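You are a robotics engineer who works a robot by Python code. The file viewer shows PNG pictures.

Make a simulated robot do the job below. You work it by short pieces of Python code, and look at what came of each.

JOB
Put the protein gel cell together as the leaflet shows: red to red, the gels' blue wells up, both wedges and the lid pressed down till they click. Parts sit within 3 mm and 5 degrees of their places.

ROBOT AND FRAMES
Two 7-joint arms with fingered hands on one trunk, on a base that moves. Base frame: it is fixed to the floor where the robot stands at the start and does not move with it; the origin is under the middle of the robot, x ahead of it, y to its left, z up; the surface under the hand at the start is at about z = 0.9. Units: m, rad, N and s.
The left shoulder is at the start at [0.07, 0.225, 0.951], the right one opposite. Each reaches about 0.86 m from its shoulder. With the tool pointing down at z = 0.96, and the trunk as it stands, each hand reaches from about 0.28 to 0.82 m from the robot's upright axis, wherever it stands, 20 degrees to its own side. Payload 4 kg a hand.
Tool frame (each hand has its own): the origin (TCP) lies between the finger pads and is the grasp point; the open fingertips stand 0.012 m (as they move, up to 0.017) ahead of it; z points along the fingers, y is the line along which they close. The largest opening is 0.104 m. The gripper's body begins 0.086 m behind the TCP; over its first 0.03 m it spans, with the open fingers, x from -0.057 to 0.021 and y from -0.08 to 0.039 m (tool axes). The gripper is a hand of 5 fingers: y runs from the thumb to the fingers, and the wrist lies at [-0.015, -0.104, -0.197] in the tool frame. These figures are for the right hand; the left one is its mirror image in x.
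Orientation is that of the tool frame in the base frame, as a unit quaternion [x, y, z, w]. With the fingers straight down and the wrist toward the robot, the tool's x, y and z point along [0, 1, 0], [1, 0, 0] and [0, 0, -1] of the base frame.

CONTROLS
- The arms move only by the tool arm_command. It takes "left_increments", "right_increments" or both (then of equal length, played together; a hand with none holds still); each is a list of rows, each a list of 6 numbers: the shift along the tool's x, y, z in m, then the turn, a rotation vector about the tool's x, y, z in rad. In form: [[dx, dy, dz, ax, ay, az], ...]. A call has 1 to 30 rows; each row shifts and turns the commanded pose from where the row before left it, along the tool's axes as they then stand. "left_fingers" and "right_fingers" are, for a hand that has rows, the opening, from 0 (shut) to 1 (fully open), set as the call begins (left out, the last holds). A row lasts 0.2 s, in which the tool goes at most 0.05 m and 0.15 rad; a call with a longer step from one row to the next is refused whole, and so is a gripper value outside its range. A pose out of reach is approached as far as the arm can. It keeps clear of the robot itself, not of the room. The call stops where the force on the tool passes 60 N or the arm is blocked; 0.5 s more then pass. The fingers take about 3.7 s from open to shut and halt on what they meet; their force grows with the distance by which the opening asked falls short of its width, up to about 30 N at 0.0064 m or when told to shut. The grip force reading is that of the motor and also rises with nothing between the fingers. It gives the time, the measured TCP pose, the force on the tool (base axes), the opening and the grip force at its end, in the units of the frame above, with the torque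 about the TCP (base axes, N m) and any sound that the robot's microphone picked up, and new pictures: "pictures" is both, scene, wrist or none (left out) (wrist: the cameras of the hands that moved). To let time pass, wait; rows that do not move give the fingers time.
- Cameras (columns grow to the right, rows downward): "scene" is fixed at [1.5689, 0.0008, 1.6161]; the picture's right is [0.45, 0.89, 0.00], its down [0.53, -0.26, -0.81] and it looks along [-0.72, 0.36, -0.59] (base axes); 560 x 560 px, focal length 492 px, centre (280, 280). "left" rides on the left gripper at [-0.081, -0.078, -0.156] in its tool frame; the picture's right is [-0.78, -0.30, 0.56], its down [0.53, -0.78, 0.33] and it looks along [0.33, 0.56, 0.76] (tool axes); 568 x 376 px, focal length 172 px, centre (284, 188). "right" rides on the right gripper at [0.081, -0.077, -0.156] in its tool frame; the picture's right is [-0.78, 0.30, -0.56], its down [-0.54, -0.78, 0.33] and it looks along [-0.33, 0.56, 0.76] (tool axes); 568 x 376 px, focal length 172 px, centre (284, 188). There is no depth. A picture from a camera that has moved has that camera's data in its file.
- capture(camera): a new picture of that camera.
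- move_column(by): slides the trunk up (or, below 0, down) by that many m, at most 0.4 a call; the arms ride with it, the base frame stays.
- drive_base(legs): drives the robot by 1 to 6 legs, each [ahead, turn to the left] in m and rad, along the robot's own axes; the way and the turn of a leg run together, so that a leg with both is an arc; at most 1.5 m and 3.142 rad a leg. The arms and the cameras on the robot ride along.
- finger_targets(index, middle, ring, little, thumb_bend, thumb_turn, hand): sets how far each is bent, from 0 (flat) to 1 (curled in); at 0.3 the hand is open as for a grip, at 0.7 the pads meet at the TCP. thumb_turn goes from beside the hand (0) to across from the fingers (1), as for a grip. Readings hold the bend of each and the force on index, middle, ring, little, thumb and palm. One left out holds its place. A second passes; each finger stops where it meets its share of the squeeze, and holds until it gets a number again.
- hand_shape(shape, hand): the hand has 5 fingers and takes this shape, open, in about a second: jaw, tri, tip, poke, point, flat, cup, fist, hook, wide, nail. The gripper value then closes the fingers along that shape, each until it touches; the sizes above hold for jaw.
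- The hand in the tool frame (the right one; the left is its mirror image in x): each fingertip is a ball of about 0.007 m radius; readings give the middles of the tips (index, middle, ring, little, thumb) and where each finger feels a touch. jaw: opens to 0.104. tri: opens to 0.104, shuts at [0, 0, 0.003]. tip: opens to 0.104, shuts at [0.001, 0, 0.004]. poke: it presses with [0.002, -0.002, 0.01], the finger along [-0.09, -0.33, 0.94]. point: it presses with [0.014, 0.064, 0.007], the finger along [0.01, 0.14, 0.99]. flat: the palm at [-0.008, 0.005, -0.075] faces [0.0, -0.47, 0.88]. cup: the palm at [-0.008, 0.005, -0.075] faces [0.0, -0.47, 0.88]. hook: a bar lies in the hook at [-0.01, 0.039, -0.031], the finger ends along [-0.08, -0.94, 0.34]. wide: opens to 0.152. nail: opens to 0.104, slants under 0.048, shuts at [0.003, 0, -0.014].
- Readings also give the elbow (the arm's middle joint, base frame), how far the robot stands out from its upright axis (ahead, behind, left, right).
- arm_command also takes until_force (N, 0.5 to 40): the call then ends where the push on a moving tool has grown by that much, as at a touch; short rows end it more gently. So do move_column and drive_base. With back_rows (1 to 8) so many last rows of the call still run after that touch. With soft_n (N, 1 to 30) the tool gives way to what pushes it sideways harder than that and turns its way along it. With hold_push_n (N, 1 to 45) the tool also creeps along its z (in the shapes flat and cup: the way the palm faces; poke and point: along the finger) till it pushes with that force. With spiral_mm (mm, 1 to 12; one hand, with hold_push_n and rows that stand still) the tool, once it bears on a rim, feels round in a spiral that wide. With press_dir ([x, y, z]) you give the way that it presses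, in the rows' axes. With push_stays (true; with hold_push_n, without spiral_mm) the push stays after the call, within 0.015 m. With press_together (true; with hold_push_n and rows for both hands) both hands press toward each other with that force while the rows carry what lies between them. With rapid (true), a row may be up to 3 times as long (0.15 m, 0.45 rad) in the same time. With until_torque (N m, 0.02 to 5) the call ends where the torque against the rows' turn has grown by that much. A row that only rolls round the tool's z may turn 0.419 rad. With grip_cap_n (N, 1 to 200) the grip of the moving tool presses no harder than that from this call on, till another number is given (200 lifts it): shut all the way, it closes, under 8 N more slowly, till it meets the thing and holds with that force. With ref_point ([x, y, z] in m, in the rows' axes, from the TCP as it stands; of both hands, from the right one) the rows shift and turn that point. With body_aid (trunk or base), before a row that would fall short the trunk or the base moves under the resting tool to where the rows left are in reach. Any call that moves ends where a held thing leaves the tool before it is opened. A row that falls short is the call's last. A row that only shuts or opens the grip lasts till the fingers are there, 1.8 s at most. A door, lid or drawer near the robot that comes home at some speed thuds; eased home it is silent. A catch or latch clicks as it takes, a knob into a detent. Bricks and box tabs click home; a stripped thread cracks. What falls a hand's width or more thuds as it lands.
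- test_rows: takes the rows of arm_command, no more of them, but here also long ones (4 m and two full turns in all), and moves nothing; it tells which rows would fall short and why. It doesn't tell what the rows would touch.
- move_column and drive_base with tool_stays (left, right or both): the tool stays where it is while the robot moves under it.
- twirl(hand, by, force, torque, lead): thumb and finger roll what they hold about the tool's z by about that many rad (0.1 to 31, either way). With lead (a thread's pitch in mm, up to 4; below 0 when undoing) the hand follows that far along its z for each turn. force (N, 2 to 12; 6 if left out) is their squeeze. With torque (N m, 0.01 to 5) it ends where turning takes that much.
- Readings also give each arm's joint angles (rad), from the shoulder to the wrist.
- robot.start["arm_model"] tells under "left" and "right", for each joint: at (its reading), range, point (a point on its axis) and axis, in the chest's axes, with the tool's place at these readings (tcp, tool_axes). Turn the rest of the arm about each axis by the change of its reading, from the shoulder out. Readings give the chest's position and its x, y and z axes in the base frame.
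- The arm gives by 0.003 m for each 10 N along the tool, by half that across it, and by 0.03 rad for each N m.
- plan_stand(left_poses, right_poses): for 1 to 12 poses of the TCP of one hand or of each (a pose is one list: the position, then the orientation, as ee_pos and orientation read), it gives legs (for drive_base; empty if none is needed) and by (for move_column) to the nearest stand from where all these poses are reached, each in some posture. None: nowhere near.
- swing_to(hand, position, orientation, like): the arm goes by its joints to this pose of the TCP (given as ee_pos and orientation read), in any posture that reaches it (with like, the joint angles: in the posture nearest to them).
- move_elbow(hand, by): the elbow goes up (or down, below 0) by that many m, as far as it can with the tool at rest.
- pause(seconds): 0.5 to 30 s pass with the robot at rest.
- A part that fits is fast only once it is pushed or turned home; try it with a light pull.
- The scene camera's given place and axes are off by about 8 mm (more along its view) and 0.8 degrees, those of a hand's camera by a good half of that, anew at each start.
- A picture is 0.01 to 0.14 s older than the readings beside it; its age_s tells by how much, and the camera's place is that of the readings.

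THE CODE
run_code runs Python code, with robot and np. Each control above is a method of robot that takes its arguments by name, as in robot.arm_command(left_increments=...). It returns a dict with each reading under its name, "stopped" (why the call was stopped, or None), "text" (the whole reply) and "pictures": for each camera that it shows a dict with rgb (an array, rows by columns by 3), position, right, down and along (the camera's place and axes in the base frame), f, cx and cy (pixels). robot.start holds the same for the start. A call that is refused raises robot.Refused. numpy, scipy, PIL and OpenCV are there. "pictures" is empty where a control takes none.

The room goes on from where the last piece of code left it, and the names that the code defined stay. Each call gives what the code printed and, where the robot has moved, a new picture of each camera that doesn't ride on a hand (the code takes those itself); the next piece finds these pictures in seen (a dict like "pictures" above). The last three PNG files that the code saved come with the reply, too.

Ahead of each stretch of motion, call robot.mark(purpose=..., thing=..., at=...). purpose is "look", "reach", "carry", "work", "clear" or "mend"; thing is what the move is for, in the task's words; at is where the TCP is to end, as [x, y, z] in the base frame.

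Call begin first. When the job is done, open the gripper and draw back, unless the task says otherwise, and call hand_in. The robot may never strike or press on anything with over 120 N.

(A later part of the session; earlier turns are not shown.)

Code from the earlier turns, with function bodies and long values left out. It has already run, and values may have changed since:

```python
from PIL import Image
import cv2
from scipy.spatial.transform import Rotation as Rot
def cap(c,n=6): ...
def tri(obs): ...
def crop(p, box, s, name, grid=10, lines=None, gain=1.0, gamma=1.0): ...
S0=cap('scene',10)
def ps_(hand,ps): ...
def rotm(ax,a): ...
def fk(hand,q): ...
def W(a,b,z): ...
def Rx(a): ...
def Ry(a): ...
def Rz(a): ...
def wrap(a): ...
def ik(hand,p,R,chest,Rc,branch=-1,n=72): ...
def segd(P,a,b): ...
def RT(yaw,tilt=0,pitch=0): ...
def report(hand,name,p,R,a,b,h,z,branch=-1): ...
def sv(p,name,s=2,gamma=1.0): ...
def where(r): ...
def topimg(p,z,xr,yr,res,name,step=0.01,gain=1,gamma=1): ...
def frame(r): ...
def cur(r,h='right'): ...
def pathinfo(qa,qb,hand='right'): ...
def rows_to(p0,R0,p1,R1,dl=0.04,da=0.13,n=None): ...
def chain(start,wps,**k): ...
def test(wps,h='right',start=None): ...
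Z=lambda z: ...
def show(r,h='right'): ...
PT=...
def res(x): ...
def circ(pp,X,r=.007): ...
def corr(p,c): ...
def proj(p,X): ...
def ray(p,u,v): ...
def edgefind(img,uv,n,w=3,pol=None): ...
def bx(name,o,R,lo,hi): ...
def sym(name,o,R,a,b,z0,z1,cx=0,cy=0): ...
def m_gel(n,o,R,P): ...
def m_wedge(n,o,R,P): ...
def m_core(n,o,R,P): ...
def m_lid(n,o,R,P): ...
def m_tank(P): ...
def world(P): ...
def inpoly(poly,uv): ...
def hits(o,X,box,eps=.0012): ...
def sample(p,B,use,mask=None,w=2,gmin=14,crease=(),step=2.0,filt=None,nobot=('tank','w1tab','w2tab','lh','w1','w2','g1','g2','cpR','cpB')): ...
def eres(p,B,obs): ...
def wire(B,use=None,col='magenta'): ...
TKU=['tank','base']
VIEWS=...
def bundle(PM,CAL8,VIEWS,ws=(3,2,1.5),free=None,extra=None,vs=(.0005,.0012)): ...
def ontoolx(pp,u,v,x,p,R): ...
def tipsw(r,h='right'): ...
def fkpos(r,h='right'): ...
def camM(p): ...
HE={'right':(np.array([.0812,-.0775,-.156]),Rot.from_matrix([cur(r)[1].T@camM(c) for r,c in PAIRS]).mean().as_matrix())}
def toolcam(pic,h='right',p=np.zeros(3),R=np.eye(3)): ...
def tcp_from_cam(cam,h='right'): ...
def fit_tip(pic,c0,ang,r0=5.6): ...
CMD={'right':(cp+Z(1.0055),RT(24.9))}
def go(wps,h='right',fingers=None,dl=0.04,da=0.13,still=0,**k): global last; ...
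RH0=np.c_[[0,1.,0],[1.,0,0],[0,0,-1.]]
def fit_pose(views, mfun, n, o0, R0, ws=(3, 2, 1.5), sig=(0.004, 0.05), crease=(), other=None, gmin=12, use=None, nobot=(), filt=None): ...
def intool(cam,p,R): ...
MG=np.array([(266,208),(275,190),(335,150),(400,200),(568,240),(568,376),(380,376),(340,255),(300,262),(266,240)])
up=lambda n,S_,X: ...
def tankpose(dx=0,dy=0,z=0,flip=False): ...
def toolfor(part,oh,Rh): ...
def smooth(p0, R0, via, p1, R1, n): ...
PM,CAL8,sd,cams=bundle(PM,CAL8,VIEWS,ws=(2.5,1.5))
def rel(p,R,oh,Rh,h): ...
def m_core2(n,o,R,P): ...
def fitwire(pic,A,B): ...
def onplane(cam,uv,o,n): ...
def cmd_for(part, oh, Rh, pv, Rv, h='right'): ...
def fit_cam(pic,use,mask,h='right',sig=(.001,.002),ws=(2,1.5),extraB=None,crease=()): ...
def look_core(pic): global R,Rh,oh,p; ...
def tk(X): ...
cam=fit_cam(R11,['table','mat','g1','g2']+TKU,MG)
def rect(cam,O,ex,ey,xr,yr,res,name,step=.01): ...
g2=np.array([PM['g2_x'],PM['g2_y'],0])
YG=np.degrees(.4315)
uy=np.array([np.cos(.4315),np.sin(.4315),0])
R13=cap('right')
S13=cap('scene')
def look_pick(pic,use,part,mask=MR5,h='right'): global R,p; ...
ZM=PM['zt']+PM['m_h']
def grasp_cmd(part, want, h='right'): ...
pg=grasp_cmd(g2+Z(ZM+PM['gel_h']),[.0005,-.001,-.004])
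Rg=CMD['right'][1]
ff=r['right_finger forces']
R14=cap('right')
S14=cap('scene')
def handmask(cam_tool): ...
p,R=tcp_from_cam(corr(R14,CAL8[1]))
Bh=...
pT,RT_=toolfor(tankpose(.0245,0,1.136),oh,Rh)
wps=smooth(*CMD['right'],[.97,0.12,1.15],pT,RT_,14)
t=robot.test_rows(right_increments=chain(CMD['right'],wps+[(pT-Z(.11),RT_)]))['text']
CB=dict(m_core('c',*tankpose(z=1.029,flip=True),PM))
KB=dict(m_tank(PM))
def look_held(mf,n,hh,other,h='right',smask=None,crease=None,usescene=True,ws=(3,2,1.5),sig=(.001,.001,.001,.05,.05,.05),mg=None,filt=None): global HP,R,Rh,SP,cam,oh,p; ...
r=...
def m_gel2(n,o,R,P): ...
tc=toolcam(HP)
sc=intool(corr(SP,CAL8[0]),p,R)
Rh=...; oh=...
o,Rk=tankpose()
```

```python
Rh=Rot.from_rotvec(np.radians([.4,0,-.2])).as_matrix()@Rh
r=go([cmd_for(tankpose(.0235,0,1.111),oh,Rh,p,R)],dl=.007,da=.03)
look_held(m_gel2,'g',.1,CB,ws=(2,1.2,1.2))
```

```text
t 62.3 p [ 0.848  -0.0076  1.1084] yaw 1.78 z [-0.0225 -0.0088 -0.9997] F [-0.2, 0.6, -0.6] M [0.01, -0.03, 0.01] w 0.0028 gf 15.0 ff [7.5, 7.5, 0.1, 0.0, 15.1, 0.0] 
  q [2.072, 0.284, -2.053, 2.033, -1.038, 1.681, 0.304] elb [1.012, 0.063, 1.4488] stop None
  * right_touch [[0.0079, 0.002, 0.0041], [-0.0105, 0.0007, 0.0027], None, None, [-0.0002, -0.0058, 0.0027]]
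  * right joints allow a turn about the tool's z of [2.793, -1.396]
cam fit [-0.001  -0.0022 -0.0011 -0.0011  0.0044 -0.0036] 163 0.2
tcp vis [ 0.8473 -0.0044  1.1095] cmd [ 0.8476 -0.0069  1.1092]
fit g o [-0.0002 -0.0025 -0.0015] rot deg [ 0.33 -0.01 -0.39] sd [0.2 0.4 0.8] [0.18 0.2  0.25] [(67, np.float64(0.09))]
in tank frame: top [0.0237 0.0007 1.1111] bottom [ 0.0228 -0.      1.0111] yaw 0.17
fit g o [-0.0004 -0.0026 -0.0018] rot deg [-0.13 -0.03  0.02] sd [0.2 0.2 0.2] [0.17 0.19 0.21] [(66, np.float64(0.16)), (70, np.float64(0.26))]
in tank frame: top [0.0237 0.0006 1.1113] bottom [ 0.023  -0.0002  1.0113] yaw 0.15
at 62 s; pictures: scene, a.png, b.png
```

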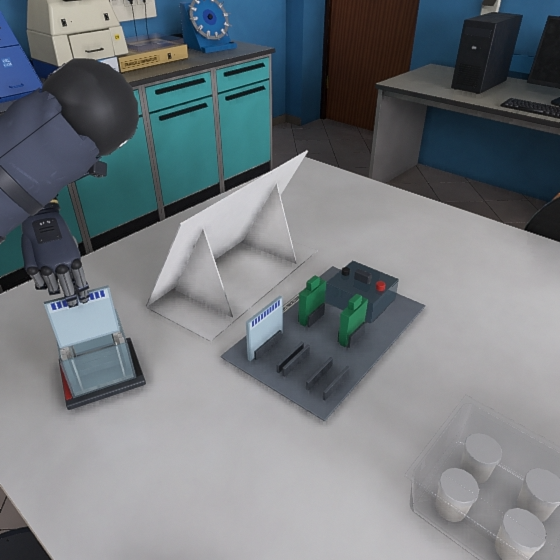

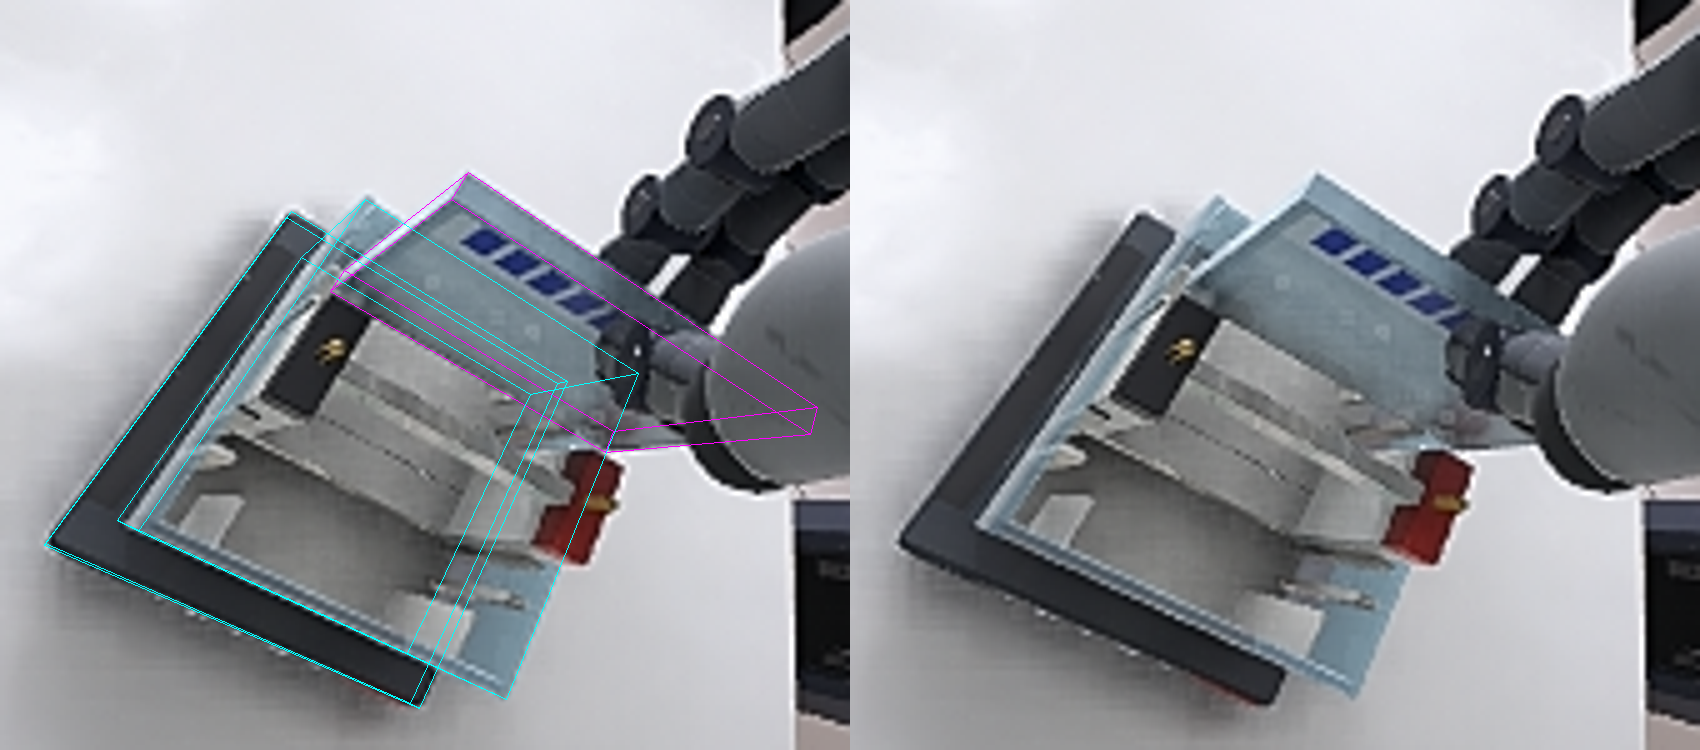

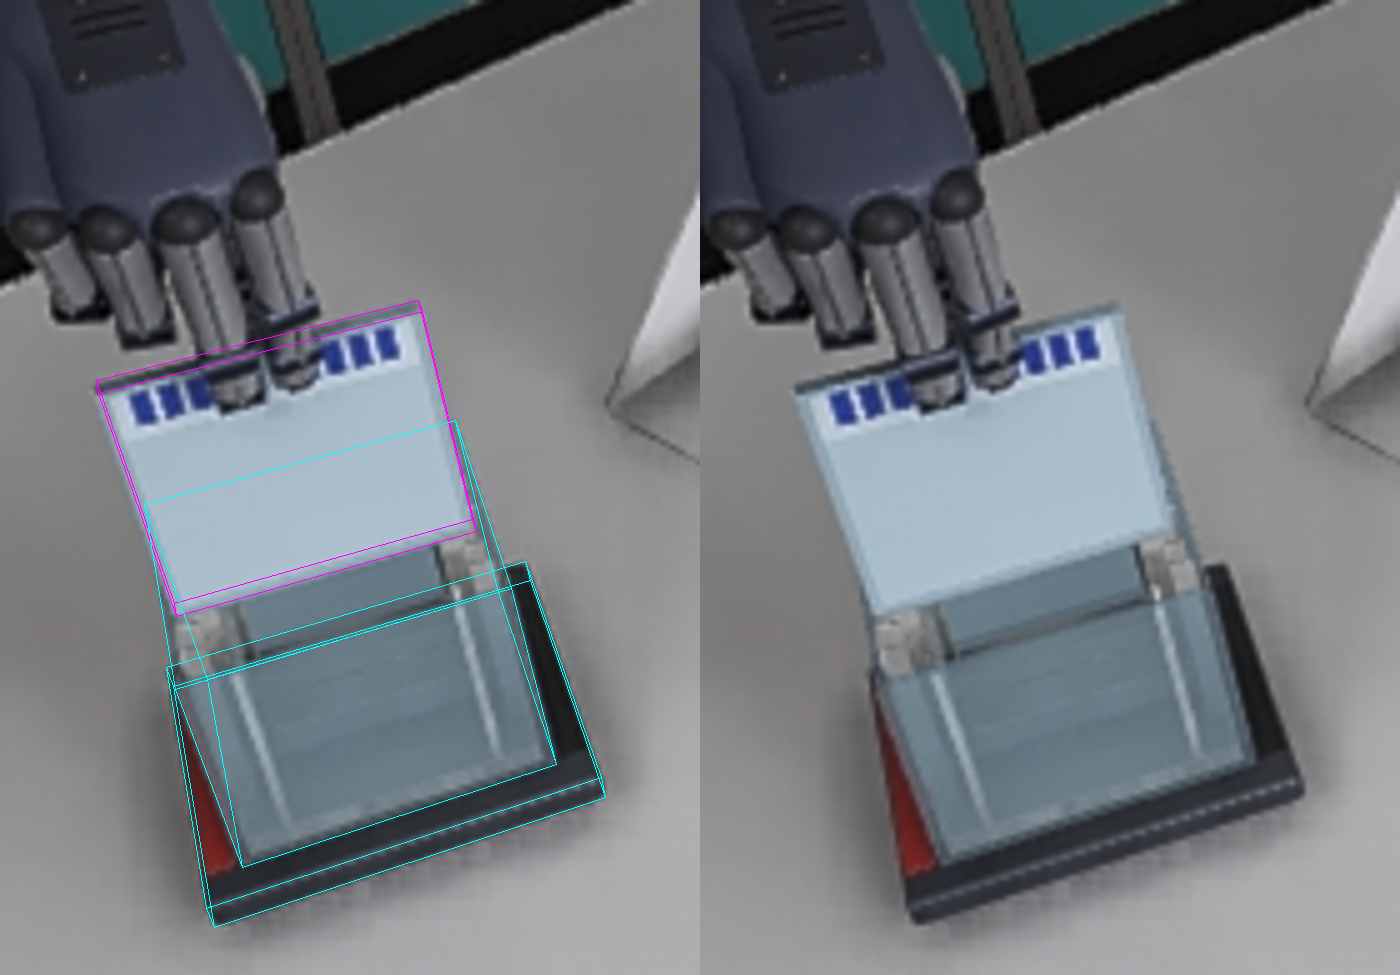

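```python
r=go([cmd_for(tankpose(.0235,0,1.105),oh,Rh,p,R),(*cmd_for(tankpose(.0235,0,1.085),oh,Rh,p,R),dict(dl=.003)),cmd_for(tankpose(.0235,0,1.042),oh,Rh,p,R),(*cmd_for(tankpose(.0235,0,1.035),oh,Rh,p,R),dict(dl=.0025))],dl=.005,until_force=3.5)
look_held(m_gel2,'g',.1,CB,ws=(2,1.2,1.2))
crop(HP,(240,180,330,270),10,'c.png',grid=0,gamma=.7);
```

```text
t 66.8 p [ 0.8491 -0.0069  1.0323] yaw 1.79 z [-0.0128  0.0069 -0.9999] F [-1.3, -0.7, -1.5] M [-0.03, 0.01, 0.01] w 0.0027 gf 14.8 ff [6.9, 7.6, 0.1, 0.0, 14.7, 0.0] 
  q [1.916, 0.223, -2.154, 2.011, -1.192, 1.571, 0.374] elb [0.989, 0.076, 1.4014] stop None
  * right_touch [[0.0092, 0.0017, 0.0047], [-0.0103, 0.0014, 0.0036], None, None, [0.0002, -0.0058, 0.0028]]
  * right joints allow a turn about the tool's z of [2.793, -1.396]
cam fit [-0.0011 -0.0031 -0.     -0.0038  0.0053 -0.0033] 182 0.17
tcp vis [ 0.848  -0.0047  1.0326] cmd [ 0.8474 -0.0074  1.0329]
fit g o [-0.0001 -0.0022 -0.0016] rot deg [3.89 0.42 0.32] sd [0.2 0.6 0.9] [2.1  0.88 0.78] [(24, np.float64(0.12))]
in tank frame: top [0.0247 0.0007 1.0342] bottom [0.0179 0.0016 0.9345] yaw -0.41
fit g o [-0.0001 -0.0027 -0.0021] rot deg [-0.18 -0.04  0.34] sd [0.2 0.4 0.4] [1.53 0.6  0.63] [(24, np.float64(0.12)), (17, np.float64(0.11))]
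in tank frame: top [0.0242 0.0007 1.0348] bottom [0.0178 0.0016 0.935 ] yaw -0.76
at 67 s; pictures: scene, a.png, b.png, c.png
```

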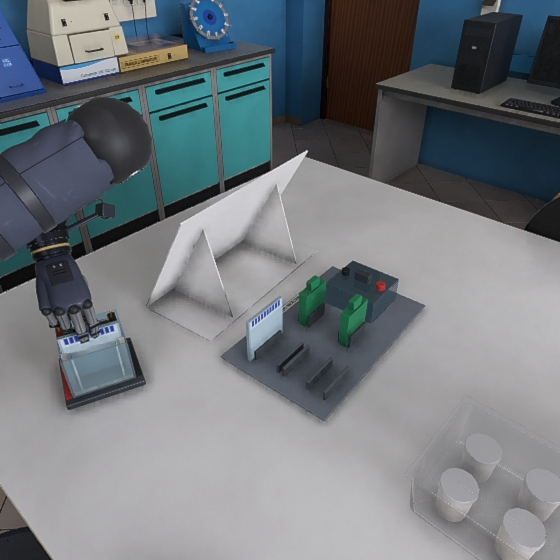

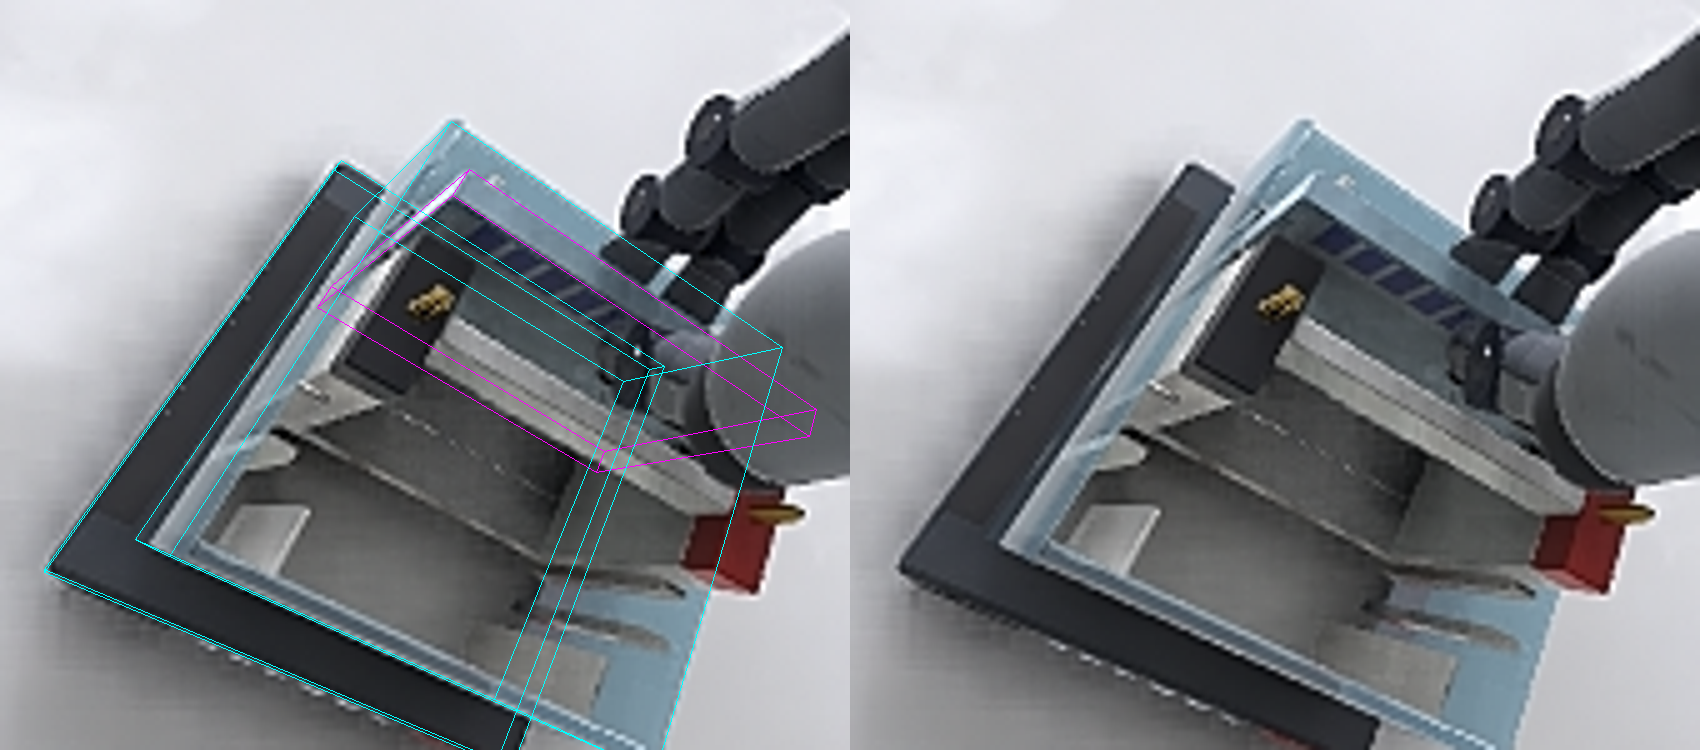

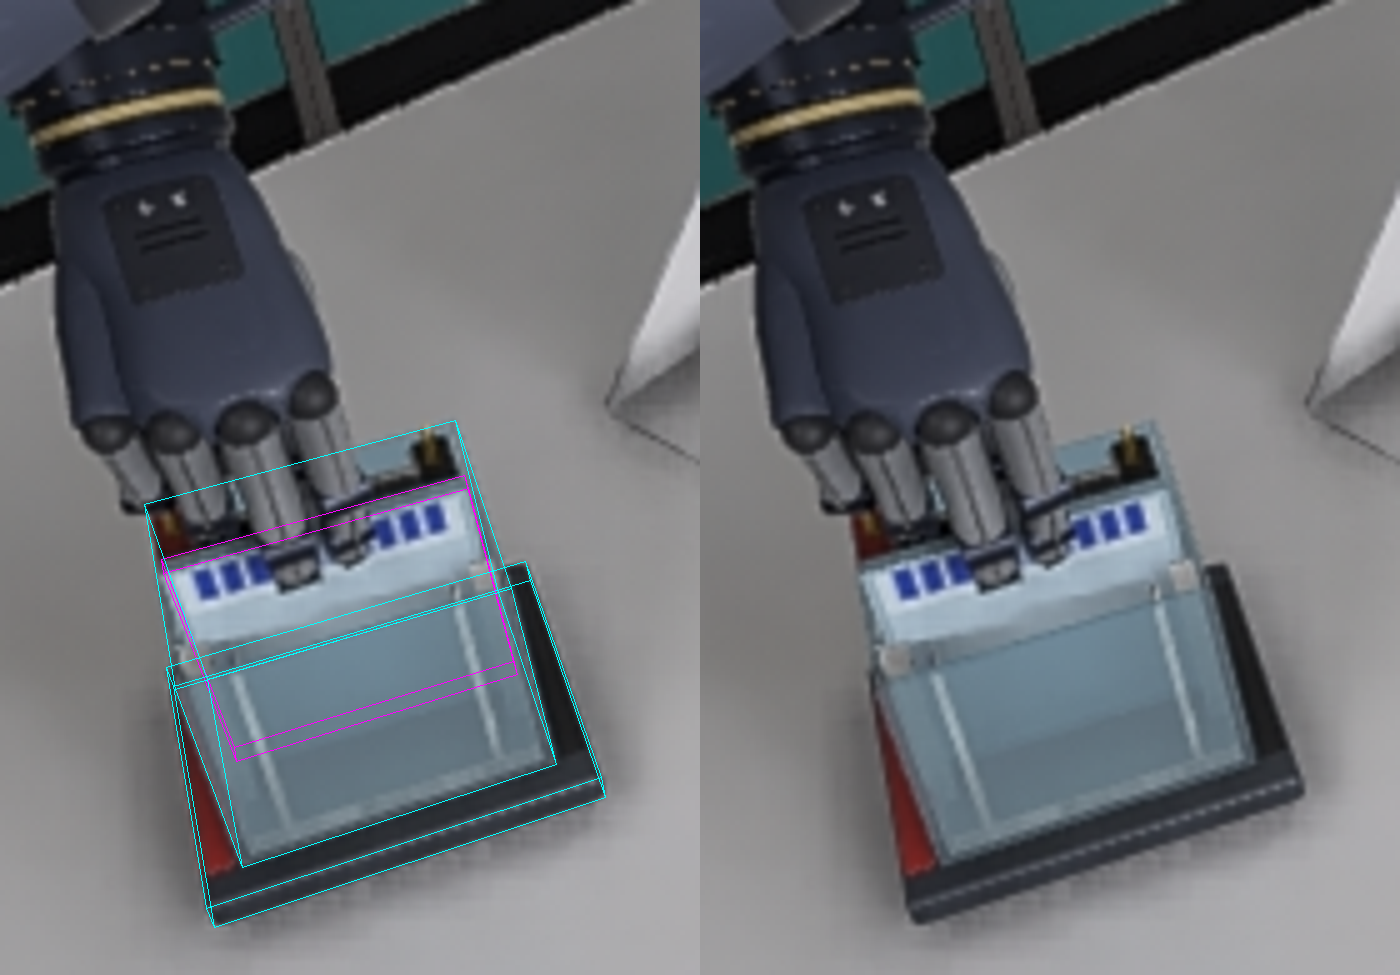

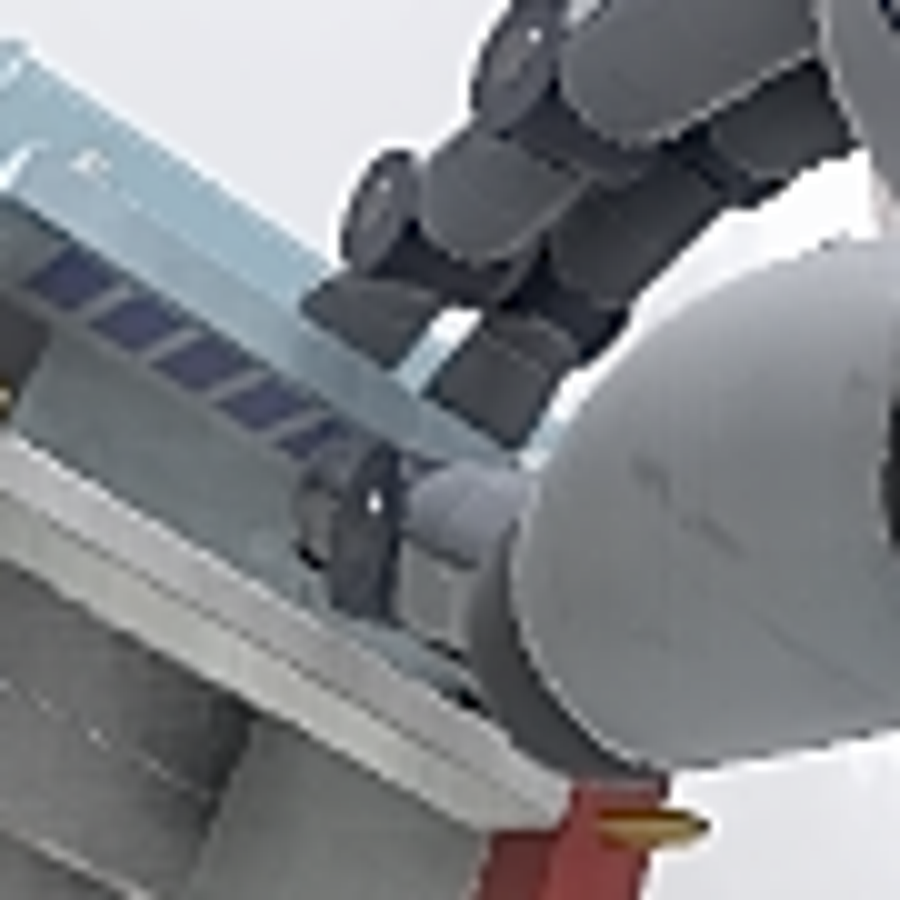

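```python
c0=CMD['right']
r=go([(c0[0]+[-.0005,-.0005,-.013],c0[1])],dl=.002,until_force=3)
Rh=R.T@tankpose()[1]
look_held(m_gel2,'g',.1,CB,ws=(2,1.2,1.2),sig=(.001,.001,.002,.005,.01,.01))
crop(HP,(240,180,330,270),10,'c.png',grid=0,gamma=.7);
```

```text
t 68.8 p [ 0.8481 -0.0076  1.0216] yaw 1.79 z [-0.0114  0.0083 -0.9999] F [0.8, 0.4, -0.5] M [0.01, 0.0, -0.02] w 0.0027 gf 14.9 ff [6.7, 8.0, 0.0, 0.1, 14.8, 0.1] 
  q [1.857, 0.234, -2.128, 2.0, -1.234, 1.599, 0.396] elb [0.9912, 0.0781, 1.3808] stop stopped in row 7 (right hand): the force on the tool changed by as much as was asked; the commanded pose now lies on the row's line, as far along as the tool got
  * right_touch [[0.0078, 0.0016, 0.0042], [-0.0095, 0.0014, 0.0034], None, None, [-0.0017, -0.0056, 0.003]]
  * right joints allow a turn about the tool's z of [2.793, -1.571]
  * stopped in row 7 (right hand) the force on the tool changed by as much as was asked; the commanded pose now lies on the row's line, as far along as the tool got
cam fit [-0.0016 -0.0024  0.0001 -0.0026  0.0058 -0.0041] 176 0.22
tcp vis [ 0.8466 -0.0057  1.0221] cmd [ 0.8481 -0.0076  1.0216]
fit g o [-0.0004 -0.0022 -0.002 ] rot deg [ 0.04  0.   -0.04] sd [0.3 0.7 1.4] [0.29 0.51 0.47] [(19, np.float64(0.2))]
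in tank frame: top [ 0.0234 -0.0008  1.024 ] bottom [ 0.0235 -0.0009  0.924 ] yaw 0.14
fit g o [-0.0003 -0.0025 -0.0029] rot deg [ 0.04 -0.27 -0.05] sd [0.2 0.3 0.3] [0.28 0.45 0.45] [(19, np.float64(0.17)), (16, np.float64(0.14))]
in tank frame: top [ 0.0231 -0.0006  1.025 ] bottom [ 0.0231 -0.0012  0.925 ] yaw 0.2
at 69 s; pictures: scene, a.png, b.png, c.png
```

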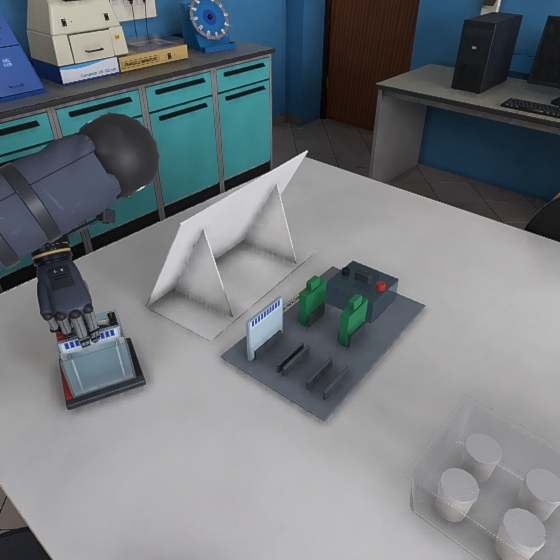

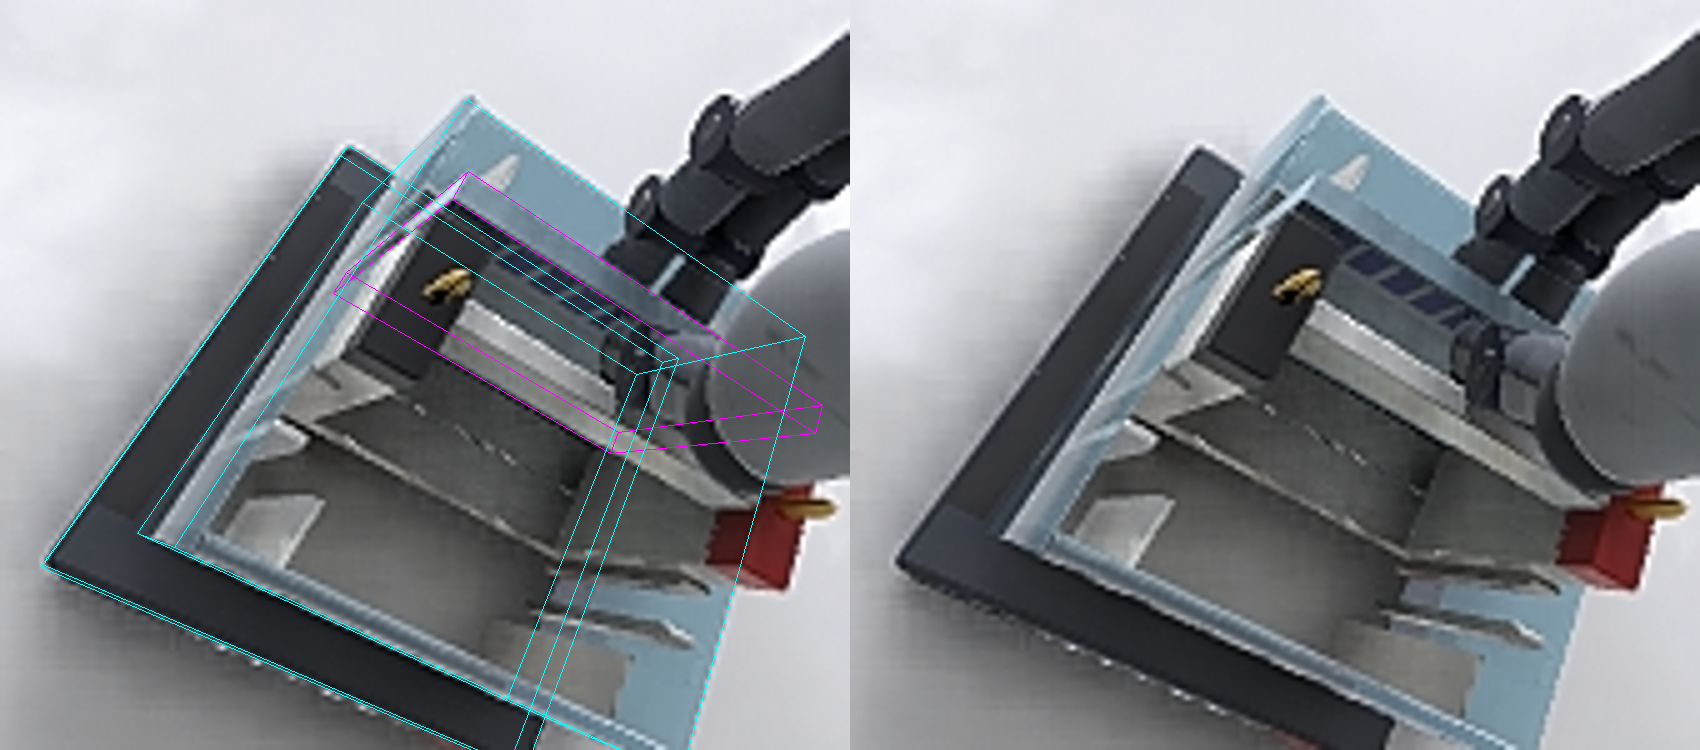

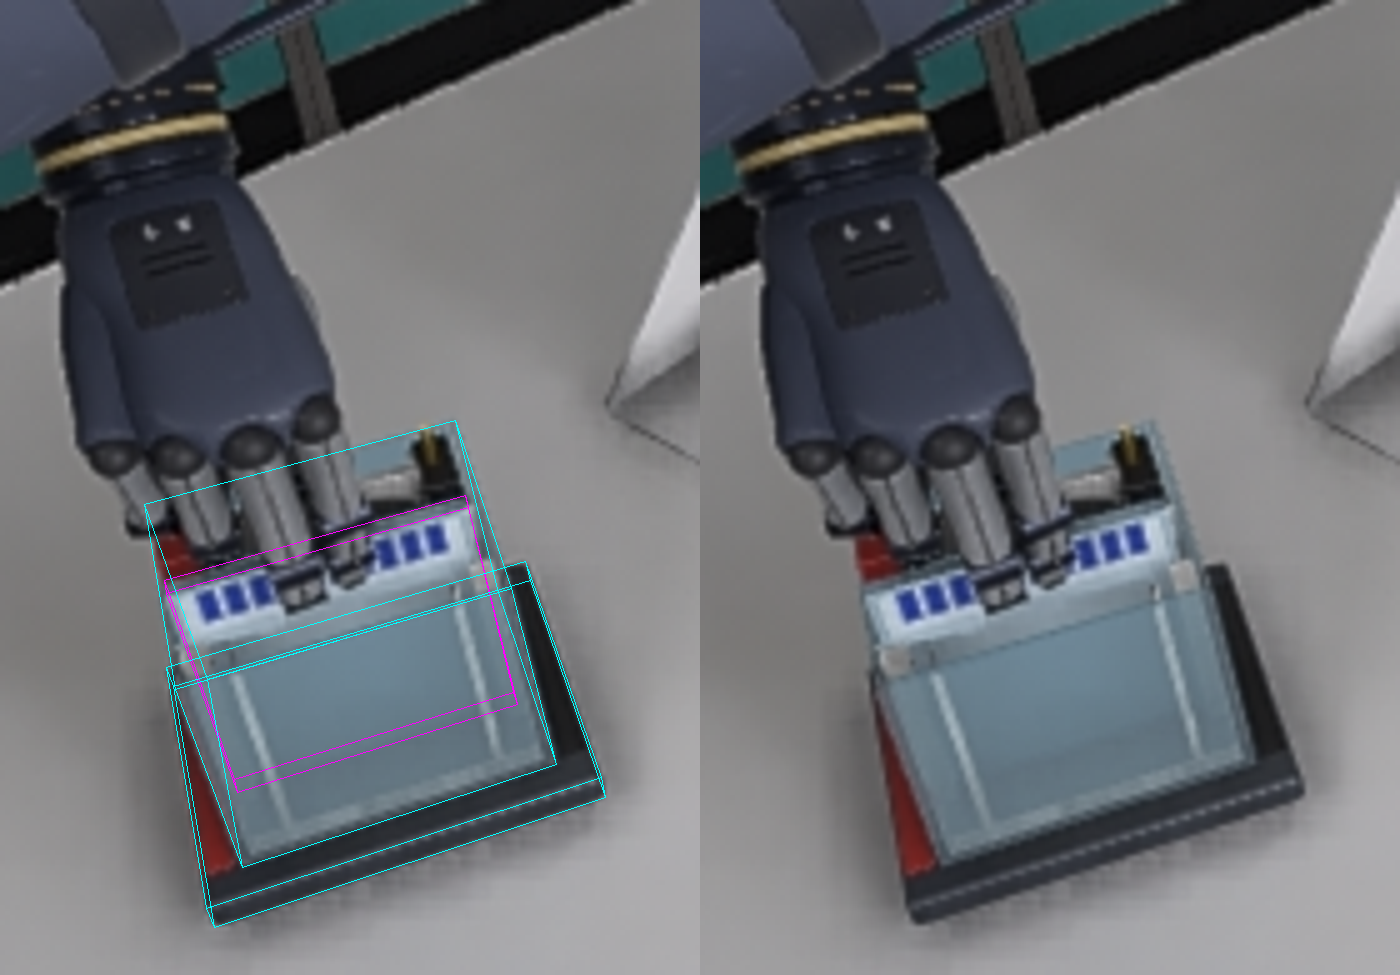

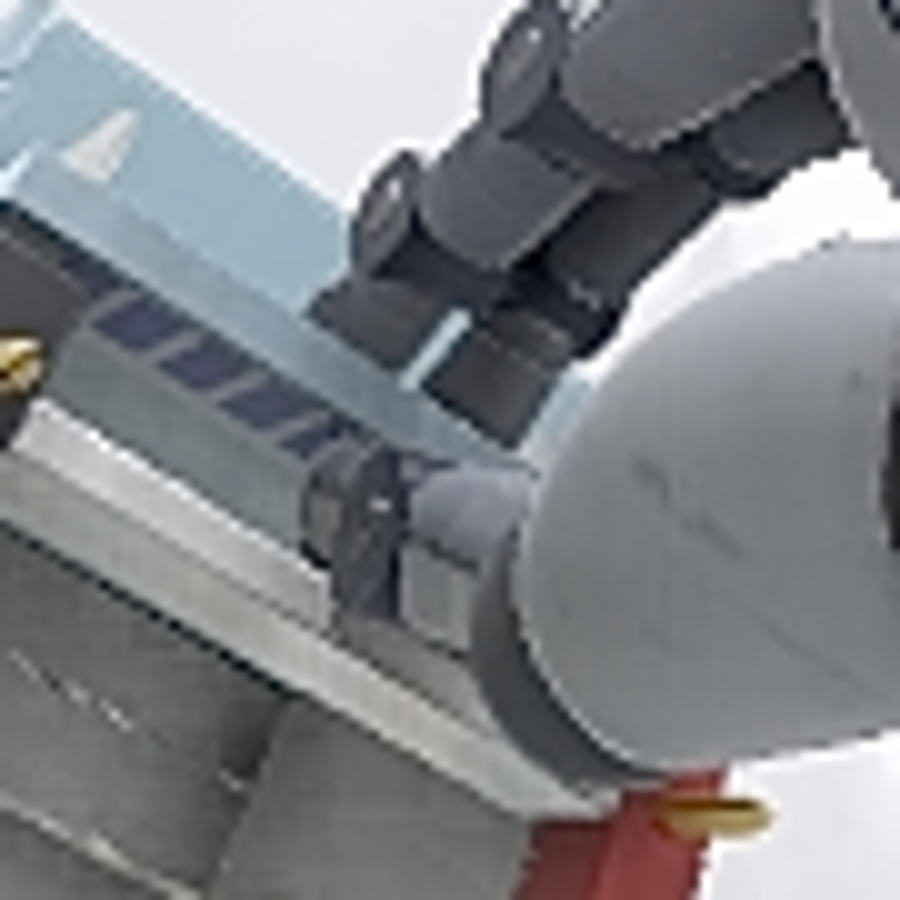

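```python
c0=CMD['right']
robot.mark(purpose="clear",thing="first gel",at=(c0[0]+Z(.05)).tolist())
r=go([(c0[0]+[.0015,0,.001],c0[1],dict(n=3))],fingers=.12)
if r['right_gripper_width']>.009:
    r=go([(c0[0]+[.002,0,.02],c0[1],dict(dl=.01)),(c0[0]+[.005,0.005,.05],c0[1])],dl=.02)
    R15=cap('right');S15=cap('scene')
cv={v[0]:c for v,c in zip(VIEWS,cams)};cv['S0']=cv['S2']
for n in('lr','ll'): print(n,tri([(cv[v],a,b) for v,a,b in PT[n]]))
LA=tri([(cv[v],a,b) for v,a,b in PT['lr']])[0];LB=tri([(cv[v],a,b) for v,a,b in PT['ll']])[0];LC=np.array([.66,.12,.91])
LP=np.vstack([np.linspace(LA,LB,90),np.linspace(LA,LC,60)])
def armdraw(pic,pv,Rv,name,box,s):
    c=corr(pic,CAL8[0]);w=pv+Rv@[-.015,-.104,-.197];k=pv+Rv@HE['right'][0]
    crop(c,box,s,name,lines=circ(c,w,.04)+circ(c,w,.05)+circ(c,k,.02)+[(LA,LB,'red')],grid=0,gamma=.6)
armdraw(S13,*tcp_from_cam(corr(R13,CAL8[1])),'a.png',(170,150,340,320),6)
armdraw(S15,*tcp_from_cam(corr(R15,CAL8[1])),'b.png',(0,120,200,420),4)
c=corr(S0,CAL8[0]);pv,Rv=cur(robot.start,'left');crop(c,(165,20,265,170),7,'c.png',lines=circ(c,pv+Rv@[.015,-.104,-.197],.04),grid=0,gamma=.6)
for n,t_ in (('g1',[PM['g1_x'],PM['g1_y'],1.006]),('w1',[PM['w1_x'],PM['w1_y'],1.008])):
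    for pit in (0,-4,4):
        Rr=RT(YG,0,pit);print(n,pit,[np.linalg.norm(LP-(t_+Rr@np.array(v)),axis=1).min().round(3) for v in ([-.015,-.104,-.197],[-.015,-.08,-.165],[-.015,-.06,-.138],HE['right'][0])])
```

```text
t 70.5 p [ 0.852  -0.0069  1.0213] yaw 1.79 z [-0.0142  0.0054 -0.9999] F [2.6, 1.9, 1.0] M [-0.01, 0.07, -0.02] w 0.0118 gf 0.0 ff [0.0, 0.0, 0.0, 0.0, 6.5, 0.0] 
  q [1.861, 0.241, -2.131, 2.012, -1.237, 1.597, 0.4] elb [0.9905, 0.0796, 1.3812] stop None
  * right_touch [None, None, None, None, [0.0004, -0.0214, -0.0035]]
  * right joints allow a turn about the tool's z of [2.793, -1.396]
t 71.7 p [ 0.852  -0.0042  1.0731] yaw 1.62 z [-0.0142  0.0055 -0.9999] F [1.0, -0.3, -0.2] M [-0.01, -0.05, -0.02] w 0.0124 gf 0.1 ff [0.0, 0.1, 0.1, 0.0, 0.0, 0.1] 
  q [1.957, 0.291, -2.059, 2.035, -1.147, 1.679, 0.36] elb [1.0098, 0.0758, 1.4117] stop None
  * right joints allow a turn about the tool's z of [2.793, -1.396]
lr (array([0.7936, 0.1916, 1.1654]), [array([0.4, 0.4]), array([1.5, 0.1]), array([-0.3, -0.8]), array([-0.1, -0.1])])
ll (array([0.5944, 0.561 , 1.1653]), [array([-0.2,  0.4]), array([ 0. , -0.3]), array([ 0.3, -0.3])])
g1 0 [np.float64(0.058), np.float64(0.068), np.float64(0.09), np.float64(0.076)]
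g1 -4 [np.float64(0.042), np.float64(0.056), np.float64(0.082), np.float64(0.066)]
g1 4 [np.float64(0.073), np.float64(0.08), np.float64(0.099), np.float64(0.087)]
w1 0 [np.float64(0.082), np.float64(0.096), np.float64(0.117), np.float64(0.104)]
w1 -4 [np.float64(0.066), np.float64(0.084), np.float64(0.109), np.float64(0.094)]
w1 4 [np.float64(0.097), np.float64(0.108), np.float64(0.126), np.float64(0.115)]
at 72 s; pictures: scene, a.png, b.png, c.png
```

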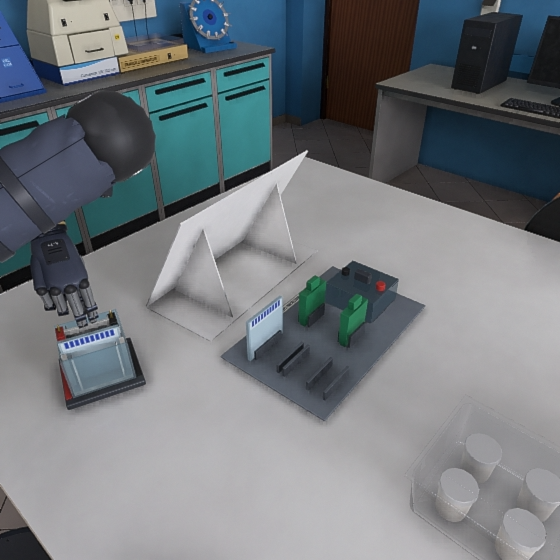

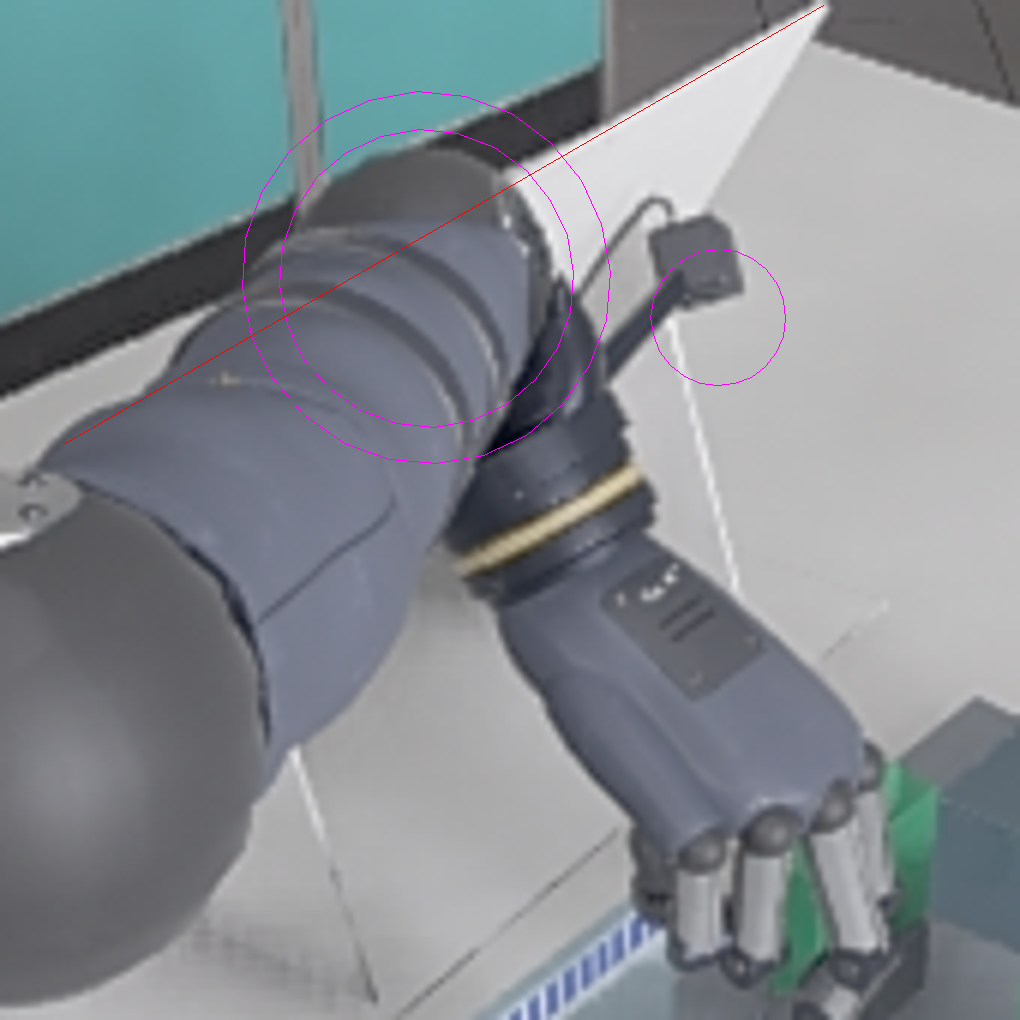

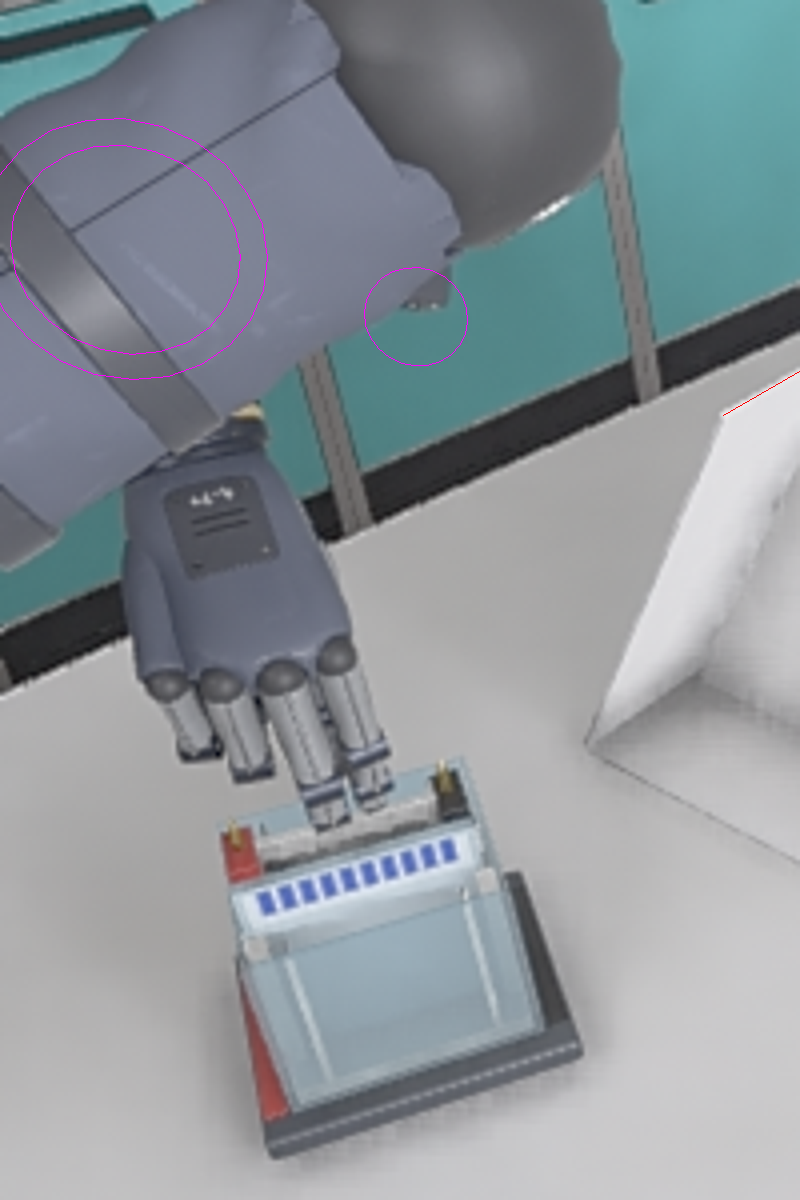

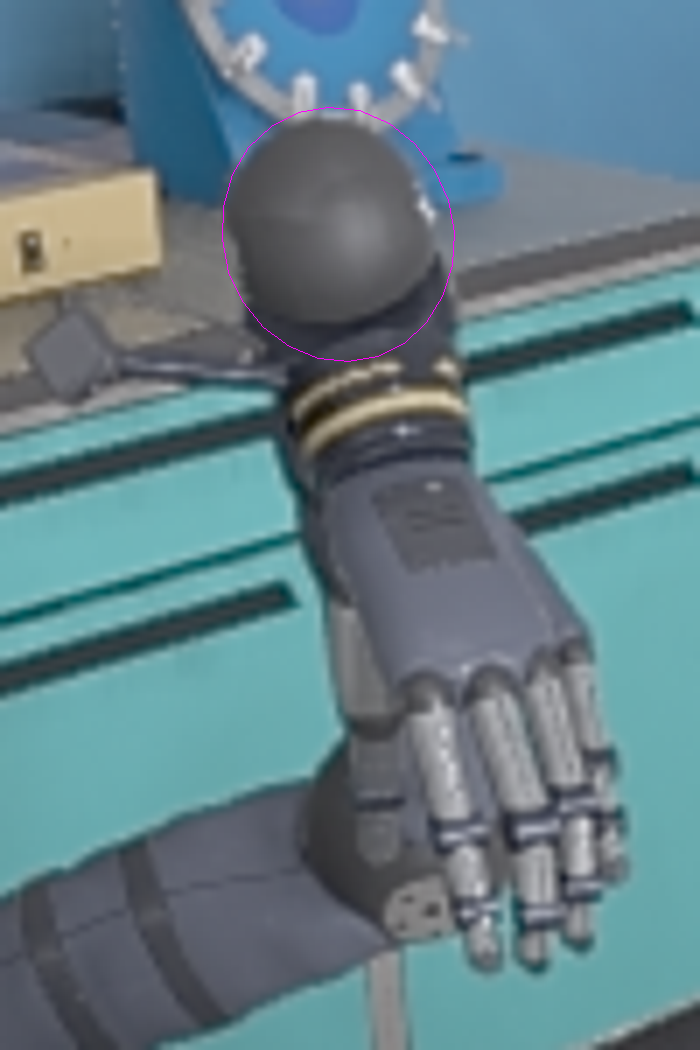

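```python
HS=[([-.015,-.104,-.197],.036),([-.015,-.075,-.158],.033),([-.015,-.045,-.118],.034),([-.015,-.015,-.095],.04),([.0,-.04,-.075],.02),([0,-.04,-.04],.015),([.085,-.085,-.166],.016),([.04,-.09,-.175],.012)]
def clear(wps,start=None,h='right'):
    p0,R0=start or CMD[h];m=9;s=np.array([1 if h=='right' else -1,1,1])
    for w in wps:
        rv=Rot.from_matrix(R0.T@w[1]).as_rotvec()
        for t in np.linspace(0,1,4):
            pp=p0+(np.array(w[0])-p0)*t;Rr=R0@Rot.from_rotvec(rv*t).as_matrix()
            m=min(m,min(np.linalg.norm(LP-(pp+Rr@(np.array(v)*s)),axis=1).min()-rr for v,rr in HS))
        p0,R0=np.array(w[0]),w[1]
    return round(m,3)
def armclear(r,h='right'):
    p,R=cur(r,h);s=1 if h=='right' else -1;w=p+R@[-.015*s,-.104,-.197];e=np.array(r[h+'_elbow']);ch,Rc=frame(r)
    print('forearm axis to leaflet',segd(LP,e,w).round(3),'upper arm',segd(LP,ch+Rc@[.07,-s*.225,0],e).round(3))
g1=np.array([PM['g1_x'],PM['g1_y'],0])
wps=smooth(*CMD['right'],[.96,.2,1.15],g1+uy*.003+Z(1.04),RT(YG,0,1),14)
print(clear(wps));t=robot.test_rows(right_increments=chain(CMD['right'],wps+[(g1+Z(1.005),RT(YG))]))['text'];print(t)
if t.startswith('every') and clear(wps)>.03:
    robot.mark(purpose="reach",thing="second gel",at=(g1+Z(1.006)).tolist())
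    r=go(wps,fingers=.22);armclear(r)
    R16=cap('right');S16=cap('scene')
    look_pick(R16,['mat','g1','w1','w1tab','w2','w2tab','l'],g1+Z(ZM+PM['gel_h']));sv(R16,'b.png')
```

```text
0.052
every row is in reach
right fingertips at the last pose, as now bent (base frame): [[0.91, 0.315, 0.999], [0.918, 0.298, 0.999], [0.907, 0.276, 1.062], [0.909, 0.265, 1.067], [0.889, 0.295, 1.0]]
t 75.0 p [0.9055 0.3034 1.0381] yaw 24.74 z [-0.0163 -0.0181 -0.9997] F [0.2, 0.2, 0.7] M [0.02, 0.02, 0.01] w 0.0223 gf 0.1 ff [0.0, 0.1, 0.0, 0.0, 0.0, 0.0] 
  q [1.778, 0.466, -2.166, 1.265, -1.702, 1.576, -0.838] elb [1.064, 0.094, 1.3533] stop None
  * right joints allow a turn about the tool's z of [1.047, -1.745]
forearm axis to leaflet 0.089 upper arm 0.343
cam fit [ 0.0015  0.0006  0.0003  0.0024 -0.0024 -0.0014] 281 0.22
tcp vis [0.9037 0.3033 1.0374] cmd [0.9055 0.3028 1.04  ] part in tool [-0.001  -0.0008  0.0279]
at 75 s; pictures: scene, a.png, b.png
```

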